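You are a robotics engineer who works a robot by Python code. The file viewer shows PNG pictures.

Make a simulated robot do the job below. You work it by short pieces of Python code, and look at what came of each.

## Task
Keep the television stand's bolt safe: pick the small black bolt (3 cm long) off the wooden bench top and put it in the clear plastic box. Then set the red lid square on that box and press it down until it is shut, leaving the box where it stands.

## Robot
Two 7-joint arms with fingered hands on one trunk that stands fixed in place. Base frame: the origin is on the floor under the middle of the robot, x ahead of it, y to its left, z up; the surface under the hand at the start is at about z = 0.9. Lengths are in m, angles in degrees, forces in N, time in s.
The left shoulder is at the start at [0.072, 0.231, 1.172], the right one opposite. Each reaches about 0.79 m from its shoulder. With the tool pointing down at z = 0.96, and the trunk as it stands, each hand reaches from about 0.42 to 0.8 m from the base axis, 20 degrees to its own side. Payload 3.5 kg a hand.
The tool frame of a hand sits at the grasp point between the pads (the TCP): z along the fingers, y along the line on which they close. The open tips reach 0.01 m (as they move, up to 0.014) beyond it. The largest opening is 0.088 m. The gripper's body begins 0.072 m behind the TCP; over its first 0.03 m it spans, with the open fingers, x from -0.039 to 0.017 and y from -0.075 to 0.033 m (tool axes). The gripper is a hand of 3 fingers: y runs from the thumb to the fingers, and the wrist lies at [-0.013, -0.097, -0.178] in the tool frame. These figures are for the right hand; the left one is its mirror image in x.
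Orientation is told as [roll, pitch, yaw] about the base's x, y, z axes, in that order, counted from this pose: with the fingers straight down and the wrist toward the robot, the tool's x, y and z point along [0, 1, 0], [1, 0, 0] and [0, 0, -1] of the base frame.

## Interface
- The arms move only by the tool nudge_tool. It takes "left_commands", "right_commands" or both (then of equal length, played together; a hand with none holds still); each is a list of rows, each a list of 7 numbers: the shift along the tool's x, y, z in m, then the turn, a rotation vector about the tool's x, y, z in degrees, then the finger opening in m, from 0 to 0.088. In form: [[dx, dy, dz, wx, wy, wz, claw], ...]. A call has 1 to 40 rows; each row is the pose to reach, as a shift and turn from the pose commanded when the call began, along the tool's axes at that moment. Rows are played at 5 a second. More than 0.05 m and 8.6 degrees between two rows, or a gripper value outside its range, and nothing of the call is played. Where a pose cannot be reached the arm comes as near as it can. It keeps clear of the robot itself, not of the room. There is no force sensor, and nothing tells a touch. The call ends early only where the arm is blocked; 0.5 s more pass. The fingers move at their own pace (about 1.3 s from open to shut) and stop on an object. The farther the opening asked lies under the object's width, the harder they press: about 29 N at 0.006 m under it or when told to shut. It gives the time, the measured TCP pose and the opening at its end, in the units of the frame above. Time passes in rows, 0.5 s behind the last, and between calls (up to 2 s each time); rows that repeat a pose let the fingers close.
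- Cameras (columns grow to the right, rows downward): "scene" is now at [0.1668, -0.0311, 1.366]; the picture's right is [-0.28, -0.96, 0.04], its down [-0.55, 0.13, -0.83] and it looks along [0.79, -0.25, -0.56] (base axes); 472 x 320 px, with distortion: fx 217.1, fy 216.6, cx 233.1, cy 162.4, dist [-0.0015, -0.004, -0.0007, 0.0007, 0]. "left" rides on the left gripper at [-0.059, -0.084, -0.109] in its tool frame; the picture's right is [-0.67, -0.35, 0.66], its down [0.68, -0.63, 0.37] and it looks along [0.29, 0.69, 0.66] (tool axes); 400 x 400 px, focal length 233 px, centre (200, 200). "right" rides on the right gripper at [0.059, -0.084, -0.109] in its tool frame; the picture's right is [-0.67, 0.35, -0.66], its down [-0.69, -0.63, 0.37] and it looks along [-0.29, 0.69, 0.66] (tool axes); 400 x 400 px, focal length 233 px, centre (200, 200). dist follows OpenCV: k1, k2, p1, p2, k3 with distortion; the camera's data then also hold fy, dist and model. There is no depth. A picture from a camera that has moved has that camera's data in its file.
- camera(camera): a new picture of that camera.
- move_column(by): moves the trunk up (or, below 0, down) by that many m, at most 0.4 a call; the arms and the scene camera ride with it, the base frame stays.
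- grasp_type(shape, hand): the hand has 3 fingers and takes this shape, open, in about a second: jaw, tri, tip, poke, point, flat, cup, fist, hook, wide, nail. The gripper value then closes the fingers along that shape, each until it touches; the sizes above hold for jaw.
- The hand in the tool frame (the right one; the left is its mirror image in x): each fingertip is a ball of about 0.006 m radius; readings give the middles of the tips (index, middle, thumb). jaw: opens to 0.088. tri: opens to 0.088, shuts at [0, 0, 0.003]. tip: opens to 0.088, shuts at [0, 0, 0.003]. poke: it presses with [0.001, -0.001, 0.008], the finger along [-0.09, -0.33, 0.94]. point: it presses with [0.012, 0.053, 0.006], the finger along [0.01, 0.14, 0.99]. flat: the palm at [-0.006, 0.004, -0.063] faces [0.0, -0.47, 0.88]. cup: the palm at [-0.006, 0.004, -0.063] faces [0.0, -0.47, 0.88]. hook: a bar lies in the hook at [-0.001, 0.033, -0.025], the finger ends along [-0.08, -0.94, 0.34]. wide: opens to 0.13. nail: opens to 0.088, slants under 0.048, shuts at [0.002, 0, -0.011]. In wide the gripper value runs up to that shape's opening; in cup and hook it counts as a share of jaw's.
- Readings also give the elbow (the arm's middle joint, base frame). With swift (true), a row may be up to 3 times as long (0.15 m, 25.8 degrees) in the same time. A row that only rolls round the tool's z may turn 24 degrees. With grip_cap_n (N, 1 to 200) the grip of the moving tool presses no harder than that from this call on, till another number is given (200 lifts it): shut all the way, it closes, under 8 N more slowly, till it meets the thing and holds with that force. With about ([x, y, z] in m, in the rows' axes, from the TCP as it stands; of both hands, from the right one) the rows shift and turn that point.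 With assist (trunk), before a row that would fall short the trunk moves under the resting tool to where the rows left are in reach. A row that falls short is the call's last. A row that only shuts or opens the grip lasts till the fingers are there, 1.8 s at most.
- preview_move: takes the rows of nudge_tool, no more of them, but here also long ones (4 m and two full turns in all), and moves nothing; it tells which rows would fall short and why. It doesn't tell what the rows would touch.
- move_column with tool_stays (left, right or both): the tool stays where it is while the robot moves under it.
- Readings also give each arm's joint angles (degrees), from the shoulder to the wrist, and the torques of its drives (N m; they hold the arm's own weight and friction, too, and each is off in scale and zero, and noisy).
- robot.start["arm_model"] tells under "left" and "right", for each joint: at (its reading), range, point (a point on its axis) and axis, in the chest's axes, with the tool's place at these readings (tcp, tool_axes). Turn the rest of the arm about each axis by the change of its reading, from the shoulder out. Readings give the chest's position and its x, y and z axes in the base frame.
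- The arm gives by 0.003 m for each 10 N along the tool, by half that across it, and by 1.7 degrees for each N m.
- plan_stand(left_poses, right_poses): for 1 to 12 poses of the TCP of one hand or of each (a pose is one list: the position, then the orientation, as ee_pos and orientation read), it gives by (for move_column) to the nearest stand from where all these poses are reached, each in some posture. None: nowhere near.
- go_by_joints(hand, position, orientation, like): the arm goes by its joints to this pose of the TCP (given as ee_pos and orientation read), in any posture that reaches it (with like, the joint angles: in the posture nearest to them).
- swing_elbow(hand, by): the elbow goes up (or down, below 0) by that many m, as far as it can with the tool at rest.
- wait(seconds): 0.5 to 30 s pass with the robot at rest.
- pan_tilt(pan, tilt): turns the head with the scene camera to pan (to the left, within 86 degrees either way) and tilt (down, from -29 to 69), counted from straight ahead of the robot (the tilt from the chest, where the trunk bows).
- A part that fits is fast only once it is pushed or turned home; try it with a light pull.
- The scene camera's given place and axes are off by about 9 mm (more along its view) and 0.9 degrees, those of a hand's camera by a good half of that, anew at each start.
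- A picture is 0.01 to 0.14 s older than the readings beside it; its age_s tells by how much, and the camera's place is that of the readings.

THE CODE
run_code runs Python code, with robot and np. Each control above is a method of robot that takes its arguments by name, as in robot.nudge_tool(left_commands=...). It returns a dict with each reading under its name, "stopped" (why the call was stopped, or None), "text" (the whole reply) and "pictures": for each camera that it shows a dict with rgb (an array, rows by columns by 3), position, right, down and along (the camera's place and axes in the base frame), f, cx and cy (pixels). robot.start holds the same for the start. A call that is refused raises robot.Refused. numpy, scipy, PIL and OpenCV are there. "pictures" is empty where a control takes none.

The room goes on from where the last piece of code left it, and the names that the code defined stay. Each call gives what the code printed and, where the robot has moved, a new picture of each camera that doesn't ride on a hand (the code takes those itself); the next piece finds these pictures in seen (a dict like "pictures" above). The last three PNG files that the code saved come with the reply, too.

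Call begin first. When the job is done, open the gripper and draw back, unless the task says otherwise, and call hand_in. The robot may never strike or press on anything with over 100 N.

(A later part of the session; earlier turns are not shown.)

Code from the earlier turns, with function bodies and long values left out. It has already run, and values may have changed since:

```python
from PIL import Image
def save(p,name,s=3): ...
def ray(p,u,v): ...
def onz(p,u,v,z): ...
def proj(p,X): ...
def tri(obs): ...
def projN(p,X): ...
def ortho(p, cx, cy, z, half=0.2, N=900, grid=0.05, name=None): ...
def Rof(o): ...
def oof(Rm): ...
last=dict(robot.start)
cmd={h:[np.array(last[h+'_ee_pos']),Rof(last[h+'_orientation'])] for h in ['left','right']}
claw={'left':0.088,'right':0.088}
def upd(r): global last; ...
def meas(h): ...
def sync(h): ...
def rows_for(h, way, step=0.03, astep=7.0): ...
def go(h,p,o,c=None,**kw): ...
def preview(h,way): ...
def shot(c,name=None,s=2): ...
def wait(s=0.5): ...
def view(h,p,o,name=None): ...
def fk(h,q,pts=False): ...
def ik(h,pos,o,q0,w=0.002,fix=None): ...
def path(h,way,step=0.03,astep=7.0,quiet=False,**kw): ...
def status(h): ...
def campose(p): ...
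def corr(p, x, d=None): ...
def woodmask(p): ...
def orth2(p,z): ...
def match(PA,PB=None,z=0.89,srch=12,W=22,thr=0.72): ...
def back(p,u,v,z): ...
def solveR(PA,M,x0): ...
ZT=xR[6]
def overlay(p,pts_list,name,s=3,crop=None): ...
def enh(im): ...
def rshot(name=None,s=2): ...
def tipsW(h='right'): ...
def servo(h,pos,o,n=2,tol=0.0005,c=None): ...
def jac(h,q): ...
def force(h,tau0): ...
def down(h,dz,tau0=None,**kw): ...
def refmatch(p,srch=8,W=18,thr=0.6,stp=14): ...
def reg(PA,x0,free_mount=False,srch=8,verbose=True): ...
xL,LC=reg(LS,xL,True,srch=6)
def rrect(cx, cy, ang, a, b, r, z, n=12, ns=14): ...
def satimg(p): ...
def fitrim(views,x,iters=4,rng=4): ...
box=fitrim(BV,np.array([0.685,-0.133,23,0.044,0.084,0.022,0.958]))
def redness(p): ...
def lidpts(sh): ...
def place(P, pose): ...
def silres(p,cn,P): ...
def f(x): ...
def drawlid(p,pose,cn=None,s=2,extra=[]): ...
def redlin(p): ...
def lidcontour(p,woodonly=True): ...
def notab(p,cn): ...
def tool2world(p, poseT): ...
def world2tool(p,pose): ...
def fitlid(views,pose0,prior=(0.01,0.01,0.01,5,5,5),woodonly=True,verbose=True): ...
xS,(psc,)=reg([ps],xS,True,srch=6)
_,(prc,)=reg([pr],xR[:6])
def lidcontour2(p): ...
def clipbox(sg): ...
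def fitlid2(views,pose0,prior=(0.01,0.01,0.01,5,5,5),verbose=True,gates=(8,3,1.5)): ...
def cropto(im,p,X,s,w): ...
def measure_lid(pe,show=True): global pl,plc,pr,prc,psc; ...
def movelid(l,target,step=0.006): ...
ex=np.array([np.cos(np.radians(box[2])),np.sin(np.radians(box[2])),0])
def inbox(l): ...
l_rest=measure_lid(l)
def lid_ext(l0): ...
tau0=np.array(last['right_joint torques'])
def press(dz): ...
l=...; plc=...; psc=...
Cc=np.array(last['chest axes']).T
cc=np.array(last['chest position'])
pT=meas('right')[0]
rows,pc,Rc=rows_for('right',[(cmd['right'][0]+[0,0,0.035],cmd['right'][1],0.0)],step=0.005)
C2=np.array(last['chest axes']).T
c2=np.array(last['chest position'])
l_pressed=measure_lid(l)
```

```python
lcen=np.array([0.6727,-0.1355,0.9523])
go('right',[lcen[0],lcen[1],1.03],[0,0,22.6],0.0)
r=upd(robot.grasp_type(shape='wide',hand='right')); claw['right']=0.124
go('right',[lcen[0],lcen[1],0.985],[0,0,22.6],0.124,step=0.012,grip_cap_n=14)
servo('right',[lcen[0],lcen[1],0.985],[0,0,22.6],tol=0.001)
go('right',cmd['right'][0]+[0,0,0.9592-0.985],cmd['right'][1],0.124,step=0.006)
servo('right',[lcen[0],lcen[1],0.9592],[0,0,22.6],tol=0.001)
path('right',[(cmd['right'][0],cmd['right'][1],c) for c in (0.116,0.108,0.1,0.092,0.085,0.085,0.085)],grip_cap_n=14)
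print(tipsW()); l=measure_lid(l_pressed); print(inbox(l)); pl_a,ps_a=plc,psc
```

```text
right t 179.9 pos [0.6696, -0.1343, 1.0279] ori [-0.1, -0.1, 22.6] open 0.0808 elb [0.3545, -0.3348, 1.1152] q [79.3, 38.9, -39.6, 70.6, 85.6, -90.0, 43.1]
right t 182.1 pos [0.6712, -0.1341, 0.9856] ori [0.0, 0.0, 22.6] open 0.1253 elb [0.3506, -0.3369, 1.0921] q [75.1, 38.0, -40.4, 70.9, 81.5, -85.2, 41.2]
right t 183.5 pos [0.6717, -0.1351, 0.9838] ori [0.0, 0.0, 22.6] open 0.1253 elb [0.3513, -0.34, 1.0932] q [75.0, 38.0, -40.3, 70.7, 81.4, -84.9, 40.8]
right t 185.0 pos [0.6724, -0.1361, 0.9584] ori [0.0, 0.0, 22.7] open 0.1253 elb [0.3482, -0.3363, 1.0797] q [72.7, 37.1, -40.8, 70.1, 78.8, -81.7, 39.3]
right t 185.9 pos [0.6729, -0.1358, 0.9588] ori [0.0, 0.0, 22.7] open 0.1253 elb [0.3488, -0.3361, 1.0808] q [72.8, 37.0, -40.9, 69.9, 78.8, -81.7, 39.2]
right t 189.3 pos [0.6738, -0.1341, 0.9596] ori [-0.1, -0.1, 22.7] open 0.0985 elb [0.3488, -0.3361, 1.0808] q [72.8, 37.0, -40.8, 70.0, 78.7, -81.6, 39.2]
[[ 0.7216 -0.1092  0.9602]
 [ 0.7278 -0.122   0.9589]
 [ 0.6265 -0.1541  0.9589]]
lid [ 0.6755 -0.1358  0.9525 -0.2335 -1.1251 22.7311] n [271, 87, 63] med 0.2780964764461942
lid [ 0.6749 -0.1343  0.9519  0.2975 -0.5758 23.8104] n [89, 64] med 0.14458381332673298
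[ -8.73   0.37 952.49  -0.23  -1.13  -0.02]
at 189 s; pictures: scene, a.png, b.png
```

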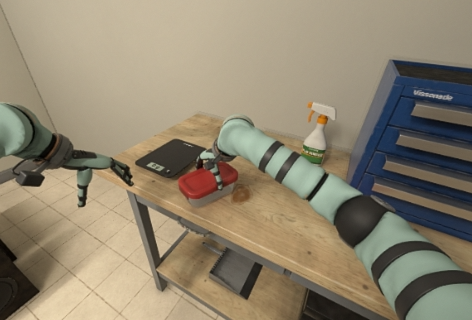

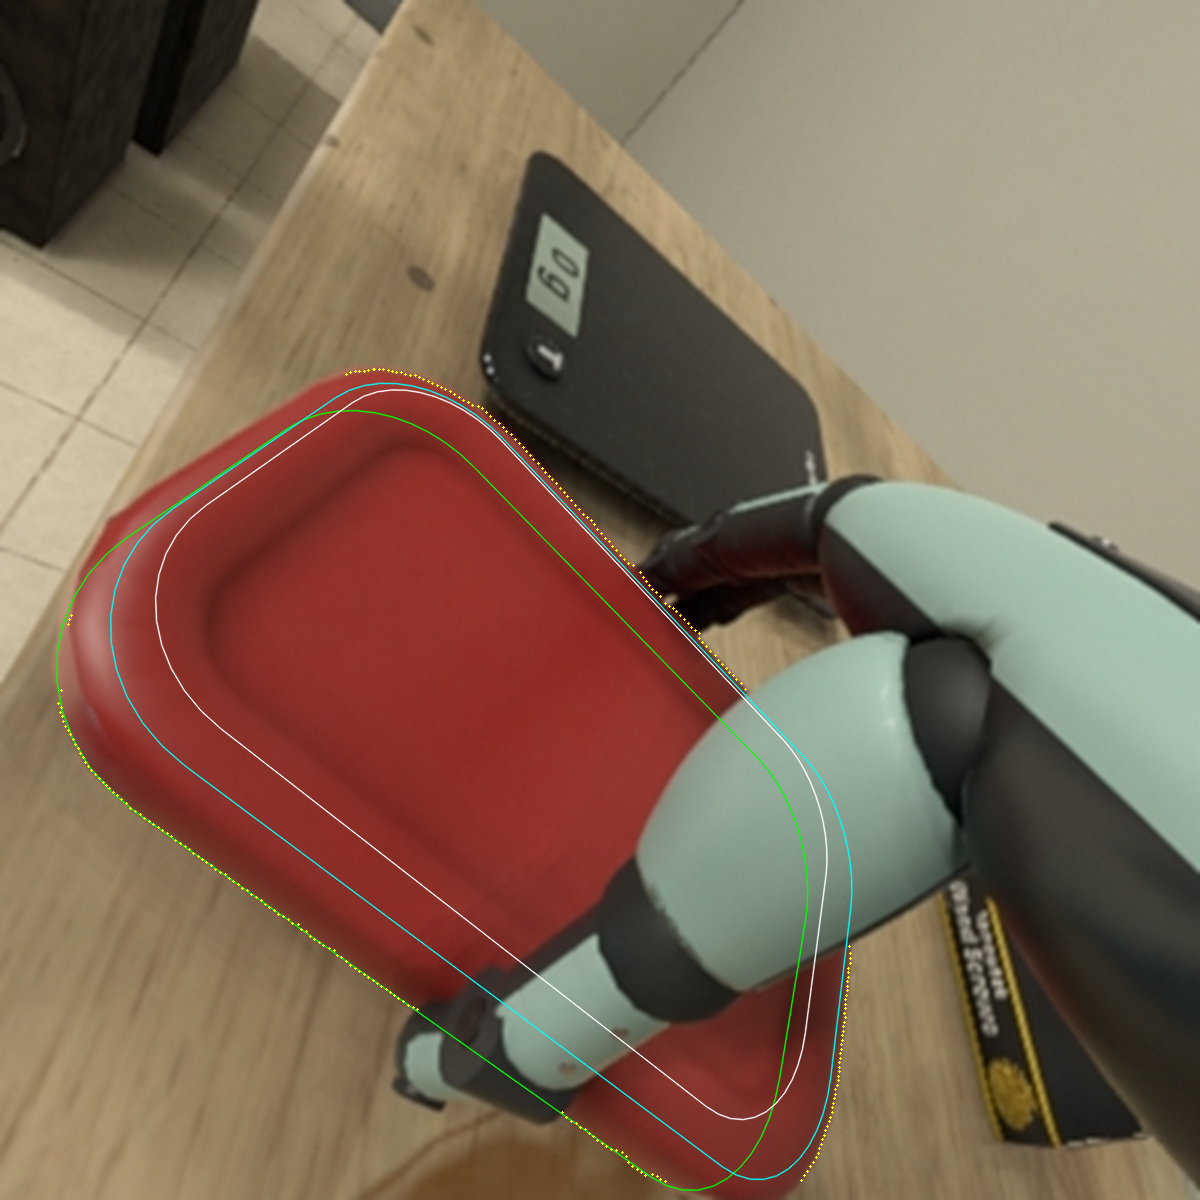

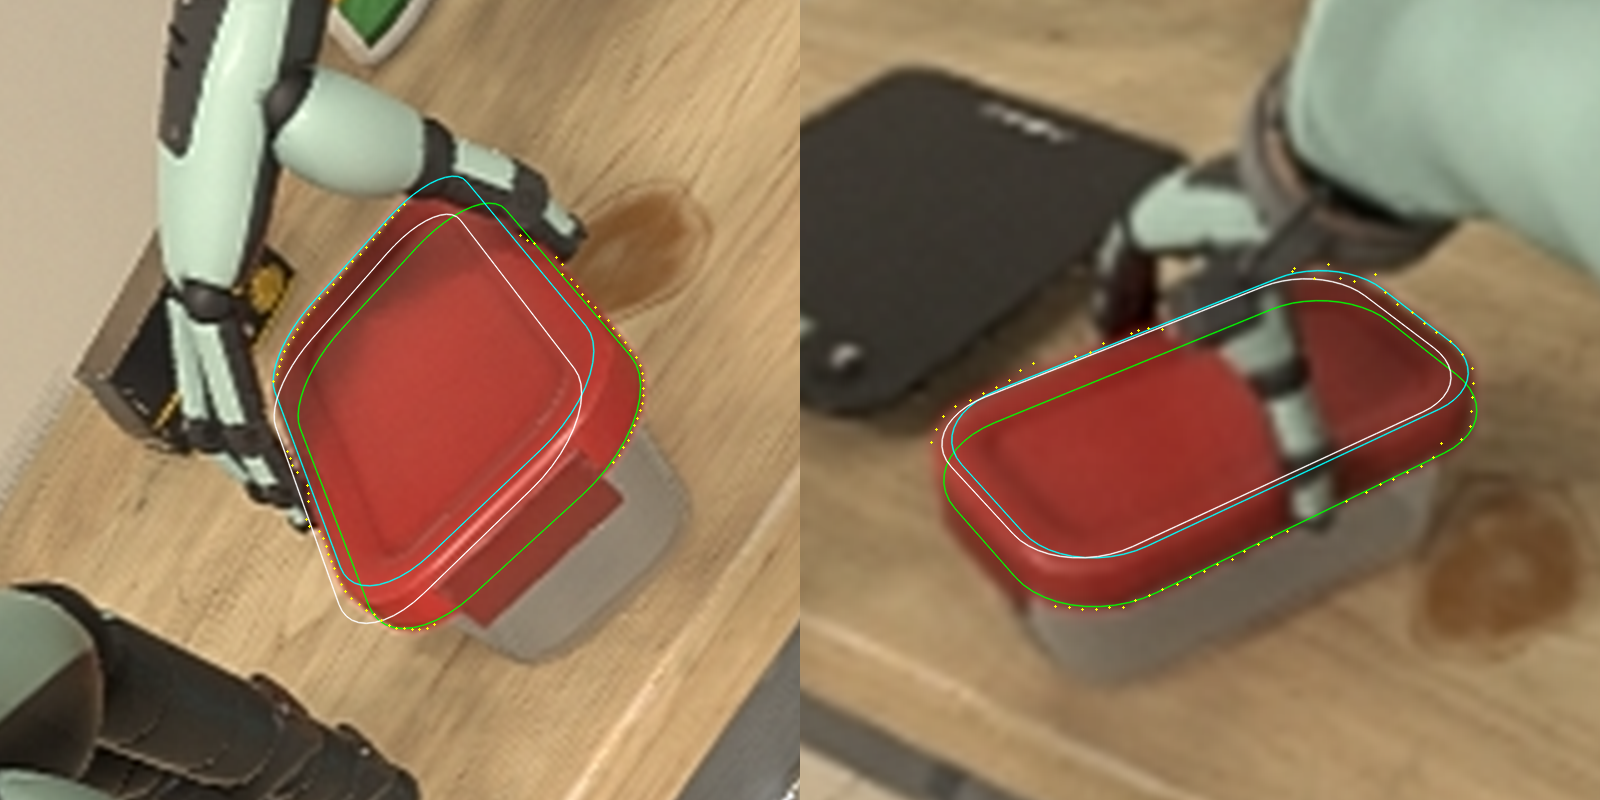

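```python
tau0=np.array(last['right_joint torques']); l_a=l.copy()
go('right',cmd['right'][0]+[0,0,0.0055],cmd['right'][1],0.085,step=0.0015); wait(0.5); status('right')
l=measure_lid(l+[0,0,0.005,0,0,0],show=False); print(inbox(l)); pl_b,ps_b=plc,psc
def pair(pa,pb,s,w,X=[0.68,-0.133,0.93]):
    base=lambda z: (np.vstack([rrect(0.6745,-0.1345,23.2,0.036,0.071,0.017,z)[0]]),(0,255,255),'dot')
    return np.hstack([cropto(overlay(q,[base(ZT)],None,s=s),q,X,s,w) for q in (pa,pb)])
Image.fromarray(np.vstack([pair(pl_a,pl_b,7,380),pair(ps_a,ps_b,10,380)])).save('a.png')
```

```text
right t 190.3 pos [0.6739, -0.1338, 0.9639] ori [0.0, 0.1, 22.8] open 0.0982 elb [0.3474, -0.3356, 1.0824] q [73.4, 36.9, -40.8, 69.6, 79.2, -82.3, 39.4]
right t 190.8 pos [0.6743, -0.1341, 0.9658] ori [0.0, 0.1, 22.7] open 0.0982 elb [0.3474, -0.3356, 1.0824] q [73.4, 37.1, -40.7, 69.9, 79.3, -82.5, 39.6]
lid [ 0.6746 -0.1355  0.9574 -1.7753 -0.5611 22.5346] n [270, 87, 64] med 0.24718588708287825
lid [ 0.6747 -0.1338  0.9569 -1.4379  0.1276 22.7609] n [89, 64] med 0.11701575135560915
[ -9.46   0.94 957.41  -1.78  -0.56  -0.22]
at 191 s; pictures: scene, a.png
```

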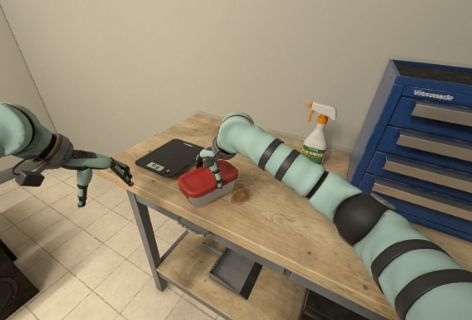

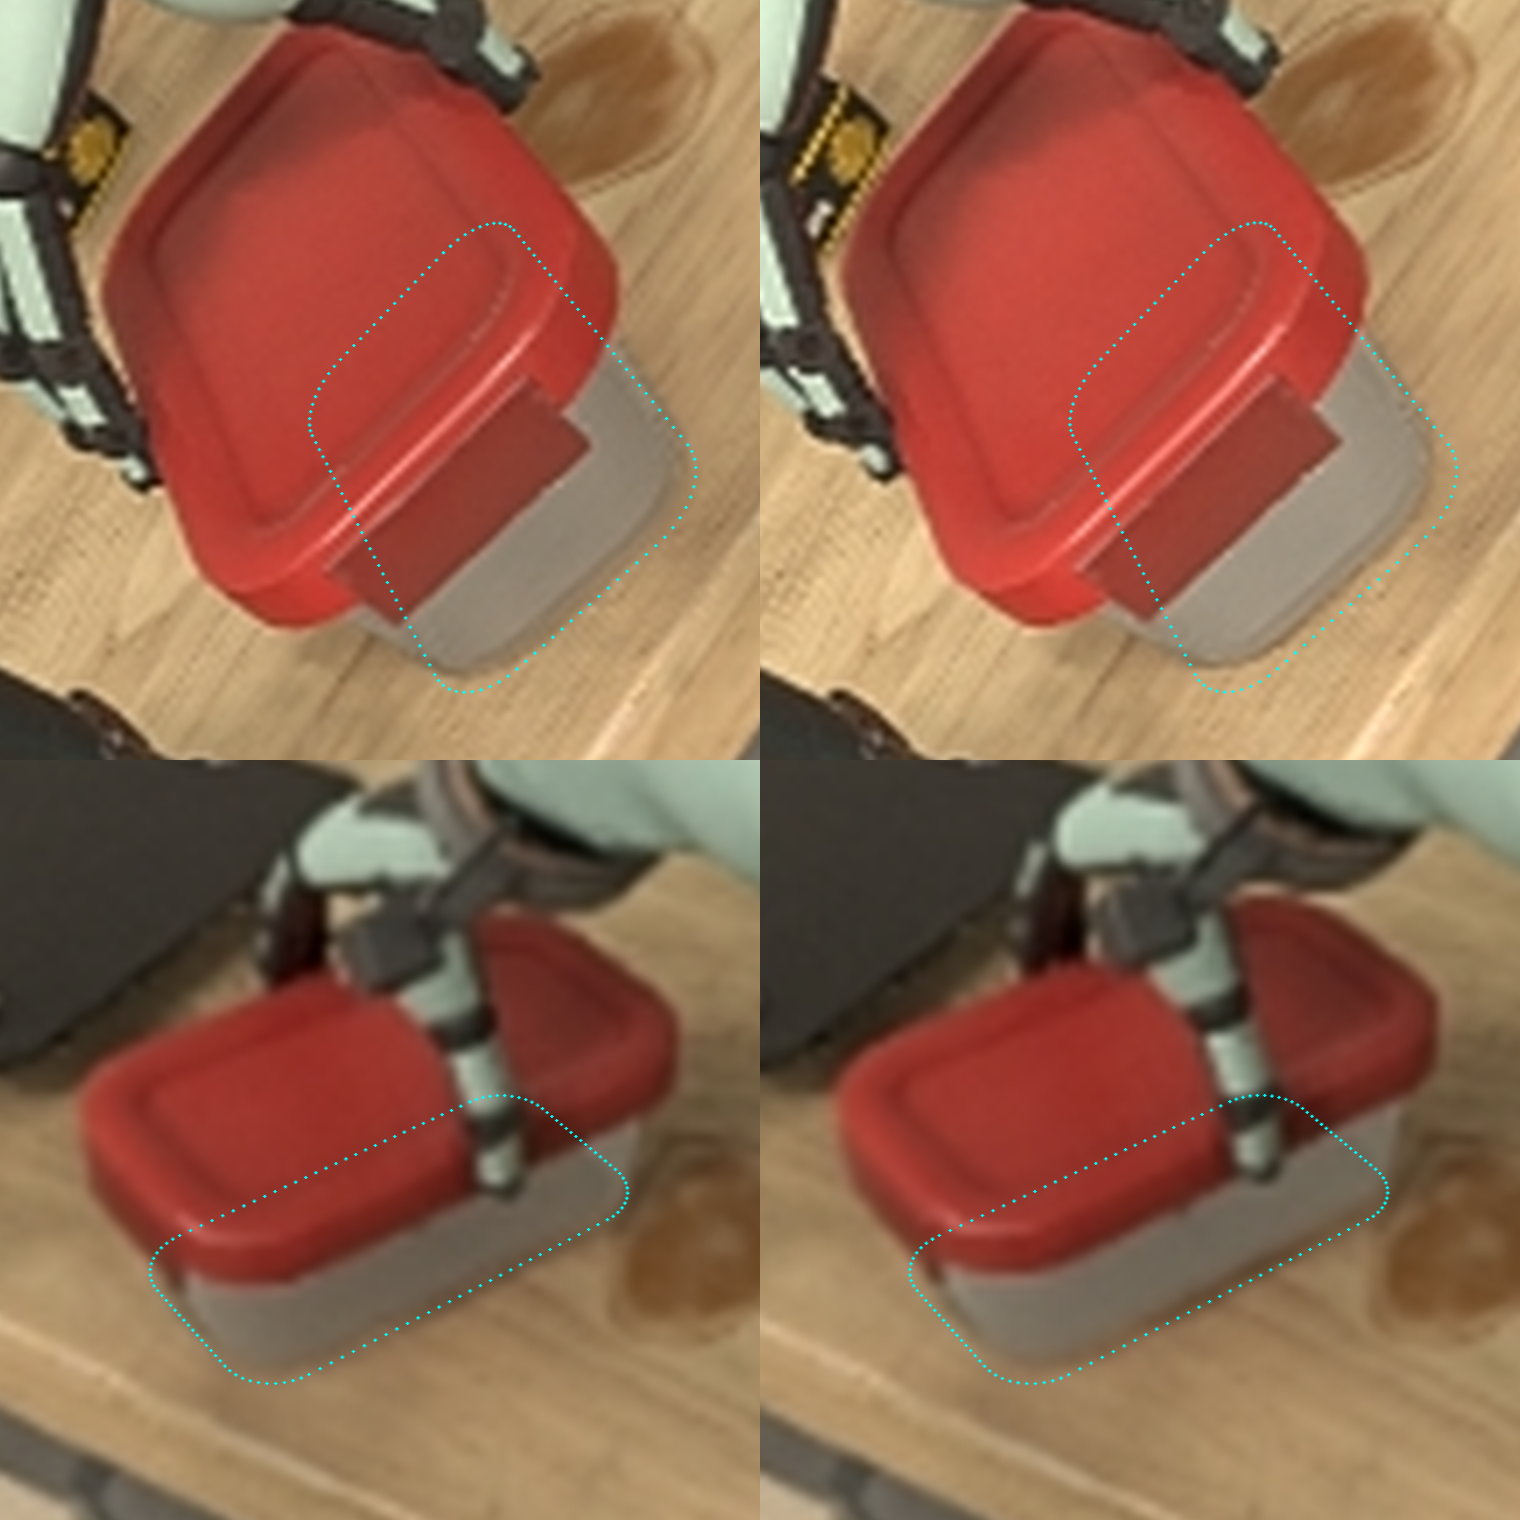

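```python
d=np.array([box[0]-0.6746,box[1]+0.1345,0])-ex*0.001
go('right',cmd['right'][0]+d,cmd['right'][1],0.085,step=0.002); wait(0.5)
l=measure_lid(l+np.r_[d,0,0,0],show=False); print(inbox(l)); pl_b,ps_b=plc,psc
for i in range(3): down('right',0.002,tau0)
l=measure_lid(l-[0,0,0.004,0,0,0],show=False); print(inbox(l)); pl_c,ps_c=plc,psc
def pair(pa,pb,s,w,X=[0.68,-0.133,0.93]):
    base=(rrect(box[0],box[1],box[2],0.036,0.071,0.017,ZT)[0],(0,255,255),'dot')
    return np.hstack([cropto(overlay(q,[base],None,s=s),q,X,s,w) for q in (pa,pb)])
Image.fromarray(np.vstack([pair(pl_b,pl_c,7,380),pair(ps_b,ps_c,10,380)])).save('a.png')
```

```text
right t 192.1 pos [0.6813, -0.1327, 0.9649] ori [0.0, 0.1, 22.7] open 0.0982 elb [0.351, -0.3274, 1.0833] q [74.6, 35.8, -40.7, 66.6, 79.2, -81.7, 37.8]
lid [ 0.6824 -0.1344  0.9581 -2.0207 -0.7105 22.5019] n [270, 74, 65] med 0.26275816267792607
lid [ 0.6825 -0.132   0.9574 -1.4874  0.2141 22.8299] n [81, 66] med 0.09731834272855622
[ -1.76  -1.08 958.11  -2.02  -0.71  -0.25]
cmd z 0.9630 pos [0.6825, -0.1311, 0.9631] [0.0, 0.1, 22.8] op 0.0982 F [-2.  -1.4 -3.3] tipz [0.9635 0.9622 0.9626]
cmd z 0.9610 pos [0.6809, -0.1338, 0.9618] [0.0, 0.1, 22.8] op 0.0982 F [-1.4 -0.3 -3.6] tipz [0.9622 0.9609 0.9613]
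cmd z 0.9590 pos [0.6823, -0.1341, 0.9603] [0.0, 0.0, 22.8] op 0.0982 F [ 0.2 -0.5 -2.8] tipz [0.9608 0.9595 0.9597]
lid [ 0.6829 -0.1346  0.9536 -0.3793 -0.8728 22.3862] n [275, 68, 63] med 0.228868751243553
lid [ 0.6826 -0.1326  0.9526  0.3679  0.2183 22.6678] n [88, 63] med 0.12971791484881123
[ -1.43  -1.49 953.63  -0.38  -0.87  -0.37]
at 194 s; pictures: scene, a.png
```

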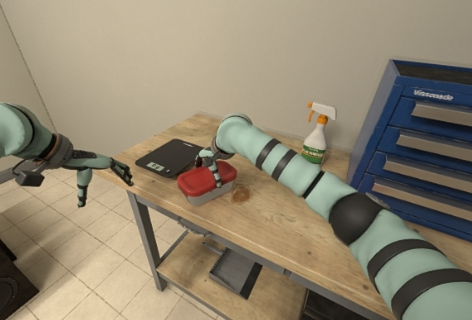

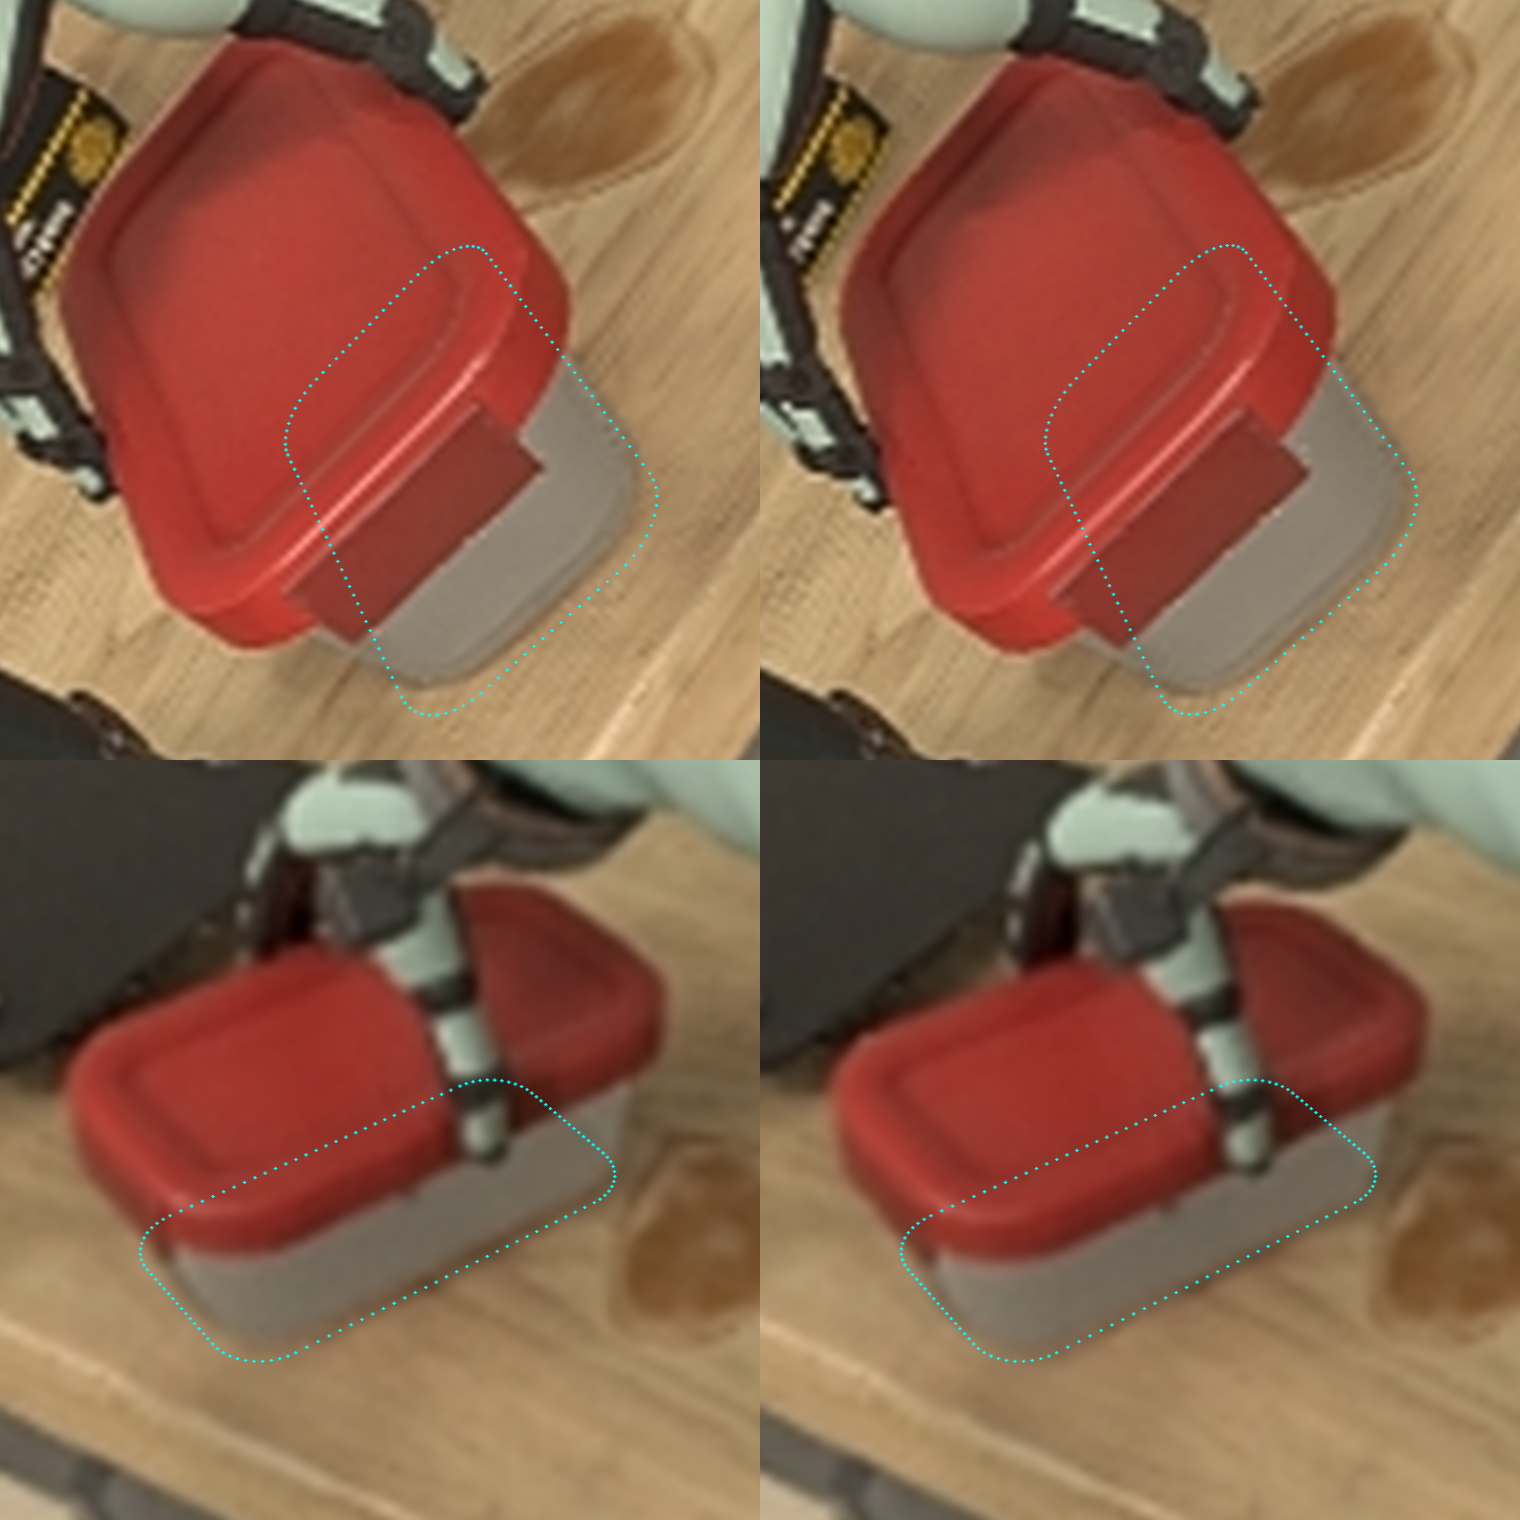

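```python
down('right',0.001,tau0)
path('right',[(cmd['right'][0],cmd['right'][1],c) for c in (0.1,0.108,0.116,0.126,0.126)])
go('right',cmd['right'][0]+[0,0,0.08],cmd['right'][1],0.126,step=0.015)
go('right',[0.53,-0.27,1.04],[0,0,22.6],0.126)
go('right',[0.53,-0.27,0.98],[0,0,22.6],0.126); wait(1.0)
l=measure_lid(l,show=False); print(inbox(l))
Image.fromarray(cropto(overlay(prc,[],None,s=6),prc,[0.684,-0.133,0.93],6,450)).save('a.png')
save(psc,'b.png',3)
```

```text
cmd z 0.9580 pos [0.682, -0.134, 0.9596] [0.0, 0.0, 22.7] op 0.0982 F [-3.3 -2.4 -0.6] tipz [0.9609 0.9582 0.959 ]
right t 197.2 pos [0.6812, -0.1332, 0.958] ori [0.0, 0.1, 22.7] open 0.1259 elb [0.3493, -0.3271, 1.0792] q [73.9, 35.5, -40.8, 66.4, 78.5, -80.7, 37.3]
right t 198.8 pos [0.681, -0.1331, 1.0388] ori [-0.1, 0.1, 22.8] open 0.126 elb [0.3593, -0.3215, 1.1254] q [81.6, 37.2, -38.9, 65.7, 85.8, -90.3, 40.6]
right t 200.8 pos [0.5297, -0.2674, 1.0405] ori [0.0, 0.0, 22.8] open 0.1264 elb [0.2341, -0.4875, 1.119] q [56.4, 71.8, -26.3, 109.3, 101.6, -91.0, 49.4]
right t 202.1 pos [0.5273, -0.2669, 0.9788] ori [0.0, 0.1, 22.7] open 0.1264 elb [0.2217, -0.4906, 1.0871] q [48.2, 69.5, -26.9, 111.2, 92.4, -84.1, 47.0]
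lid [ 0.6832 -0.1319  0.953  -0.2893 -0.7374 22.3685] n [190, 114, 78] med 0.3218454696384292
lid [ 0.6829 -0.1316  0.9523 -0.0899 -0.0423 22.4535] n [114, 78] med 0.07453982669912307
[ -0.05   0.92 952.99  -0.29  -0.74  -0.38]
at 203 s; pictures: scene, a.png, b.png
```

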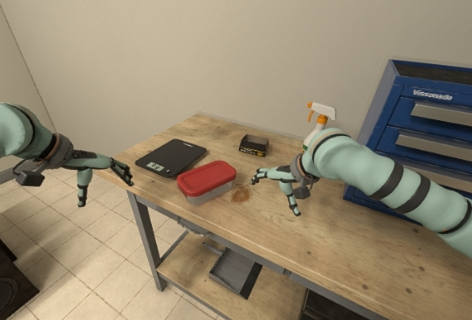

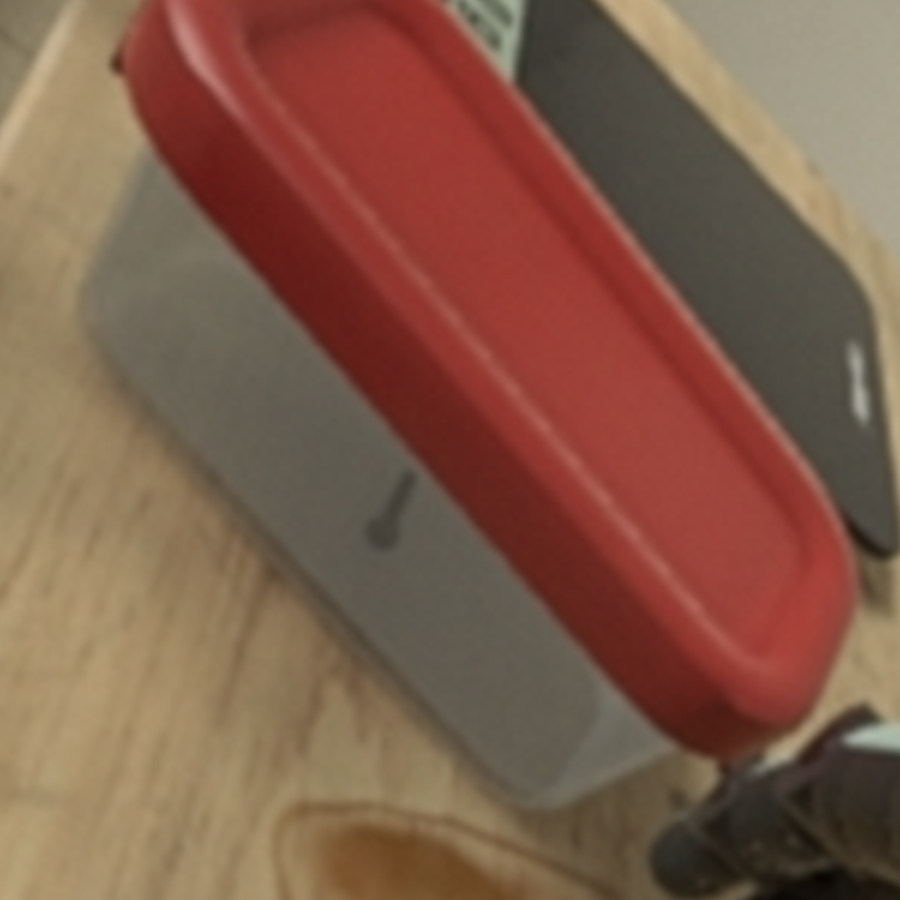

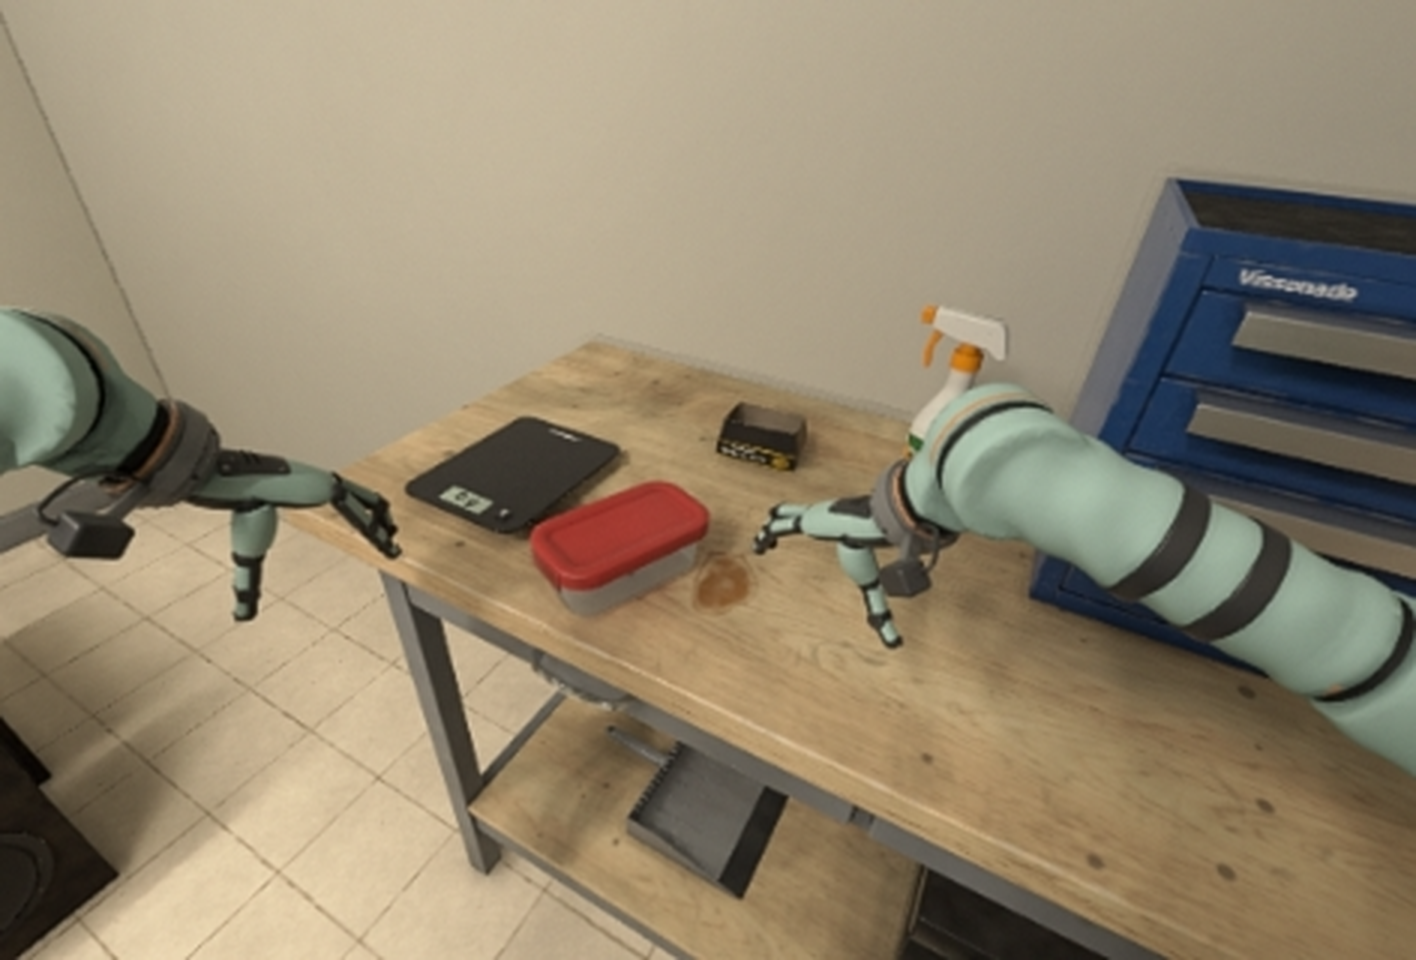

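```python
go('right',[0.47,-0.32,1.13],[0,0,15],0.126)
go('left',[0.53,0.16,1.14],[0,0,-40],0.088); wait(1.0)
l,plc,psc=lid_ext(l); print(inbox(l)); save(psc,'a.png',3)
```

```text
right t 204.8 pos [0.4716, -0.3193, 1.1314] ori [0.1, -0.2, 15.0] open 0.1264 elb [0.1684, -0.5199, 1.1951] q [56.5, 90.4, -18.5, 114.5, 118.3, -94.3, 55.8]
left t 206.6 pos [0.5303, 0.1607, 1.1414] ori [0.0, -0.1, -40.1] open 0.0875 elb [0.287, 0.4417, 1.2241] q [92.1, 69.4, -53.6, 101.2, 119.3, -86.1, 40.9]
[ -0.35   1.35 952.52   0.11  -0.    -0.11]
at 208 s; pictures: scene, a.png
```

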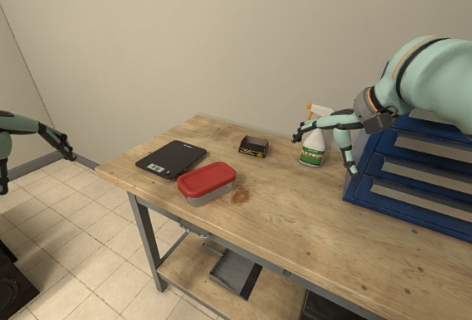

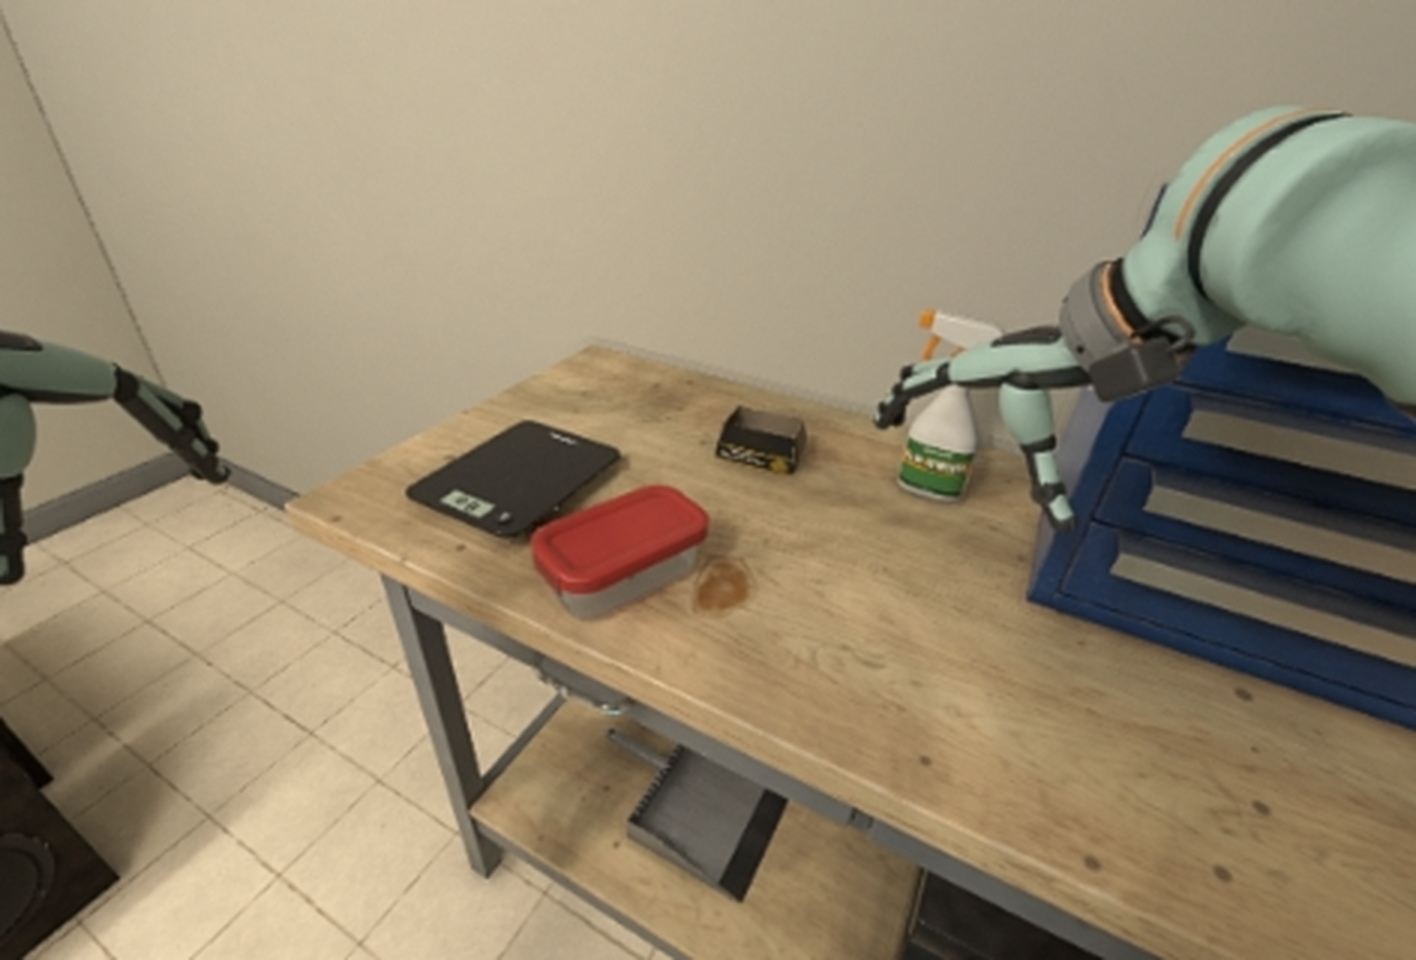

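Request:
hand_in()

```text
Handed in.
```

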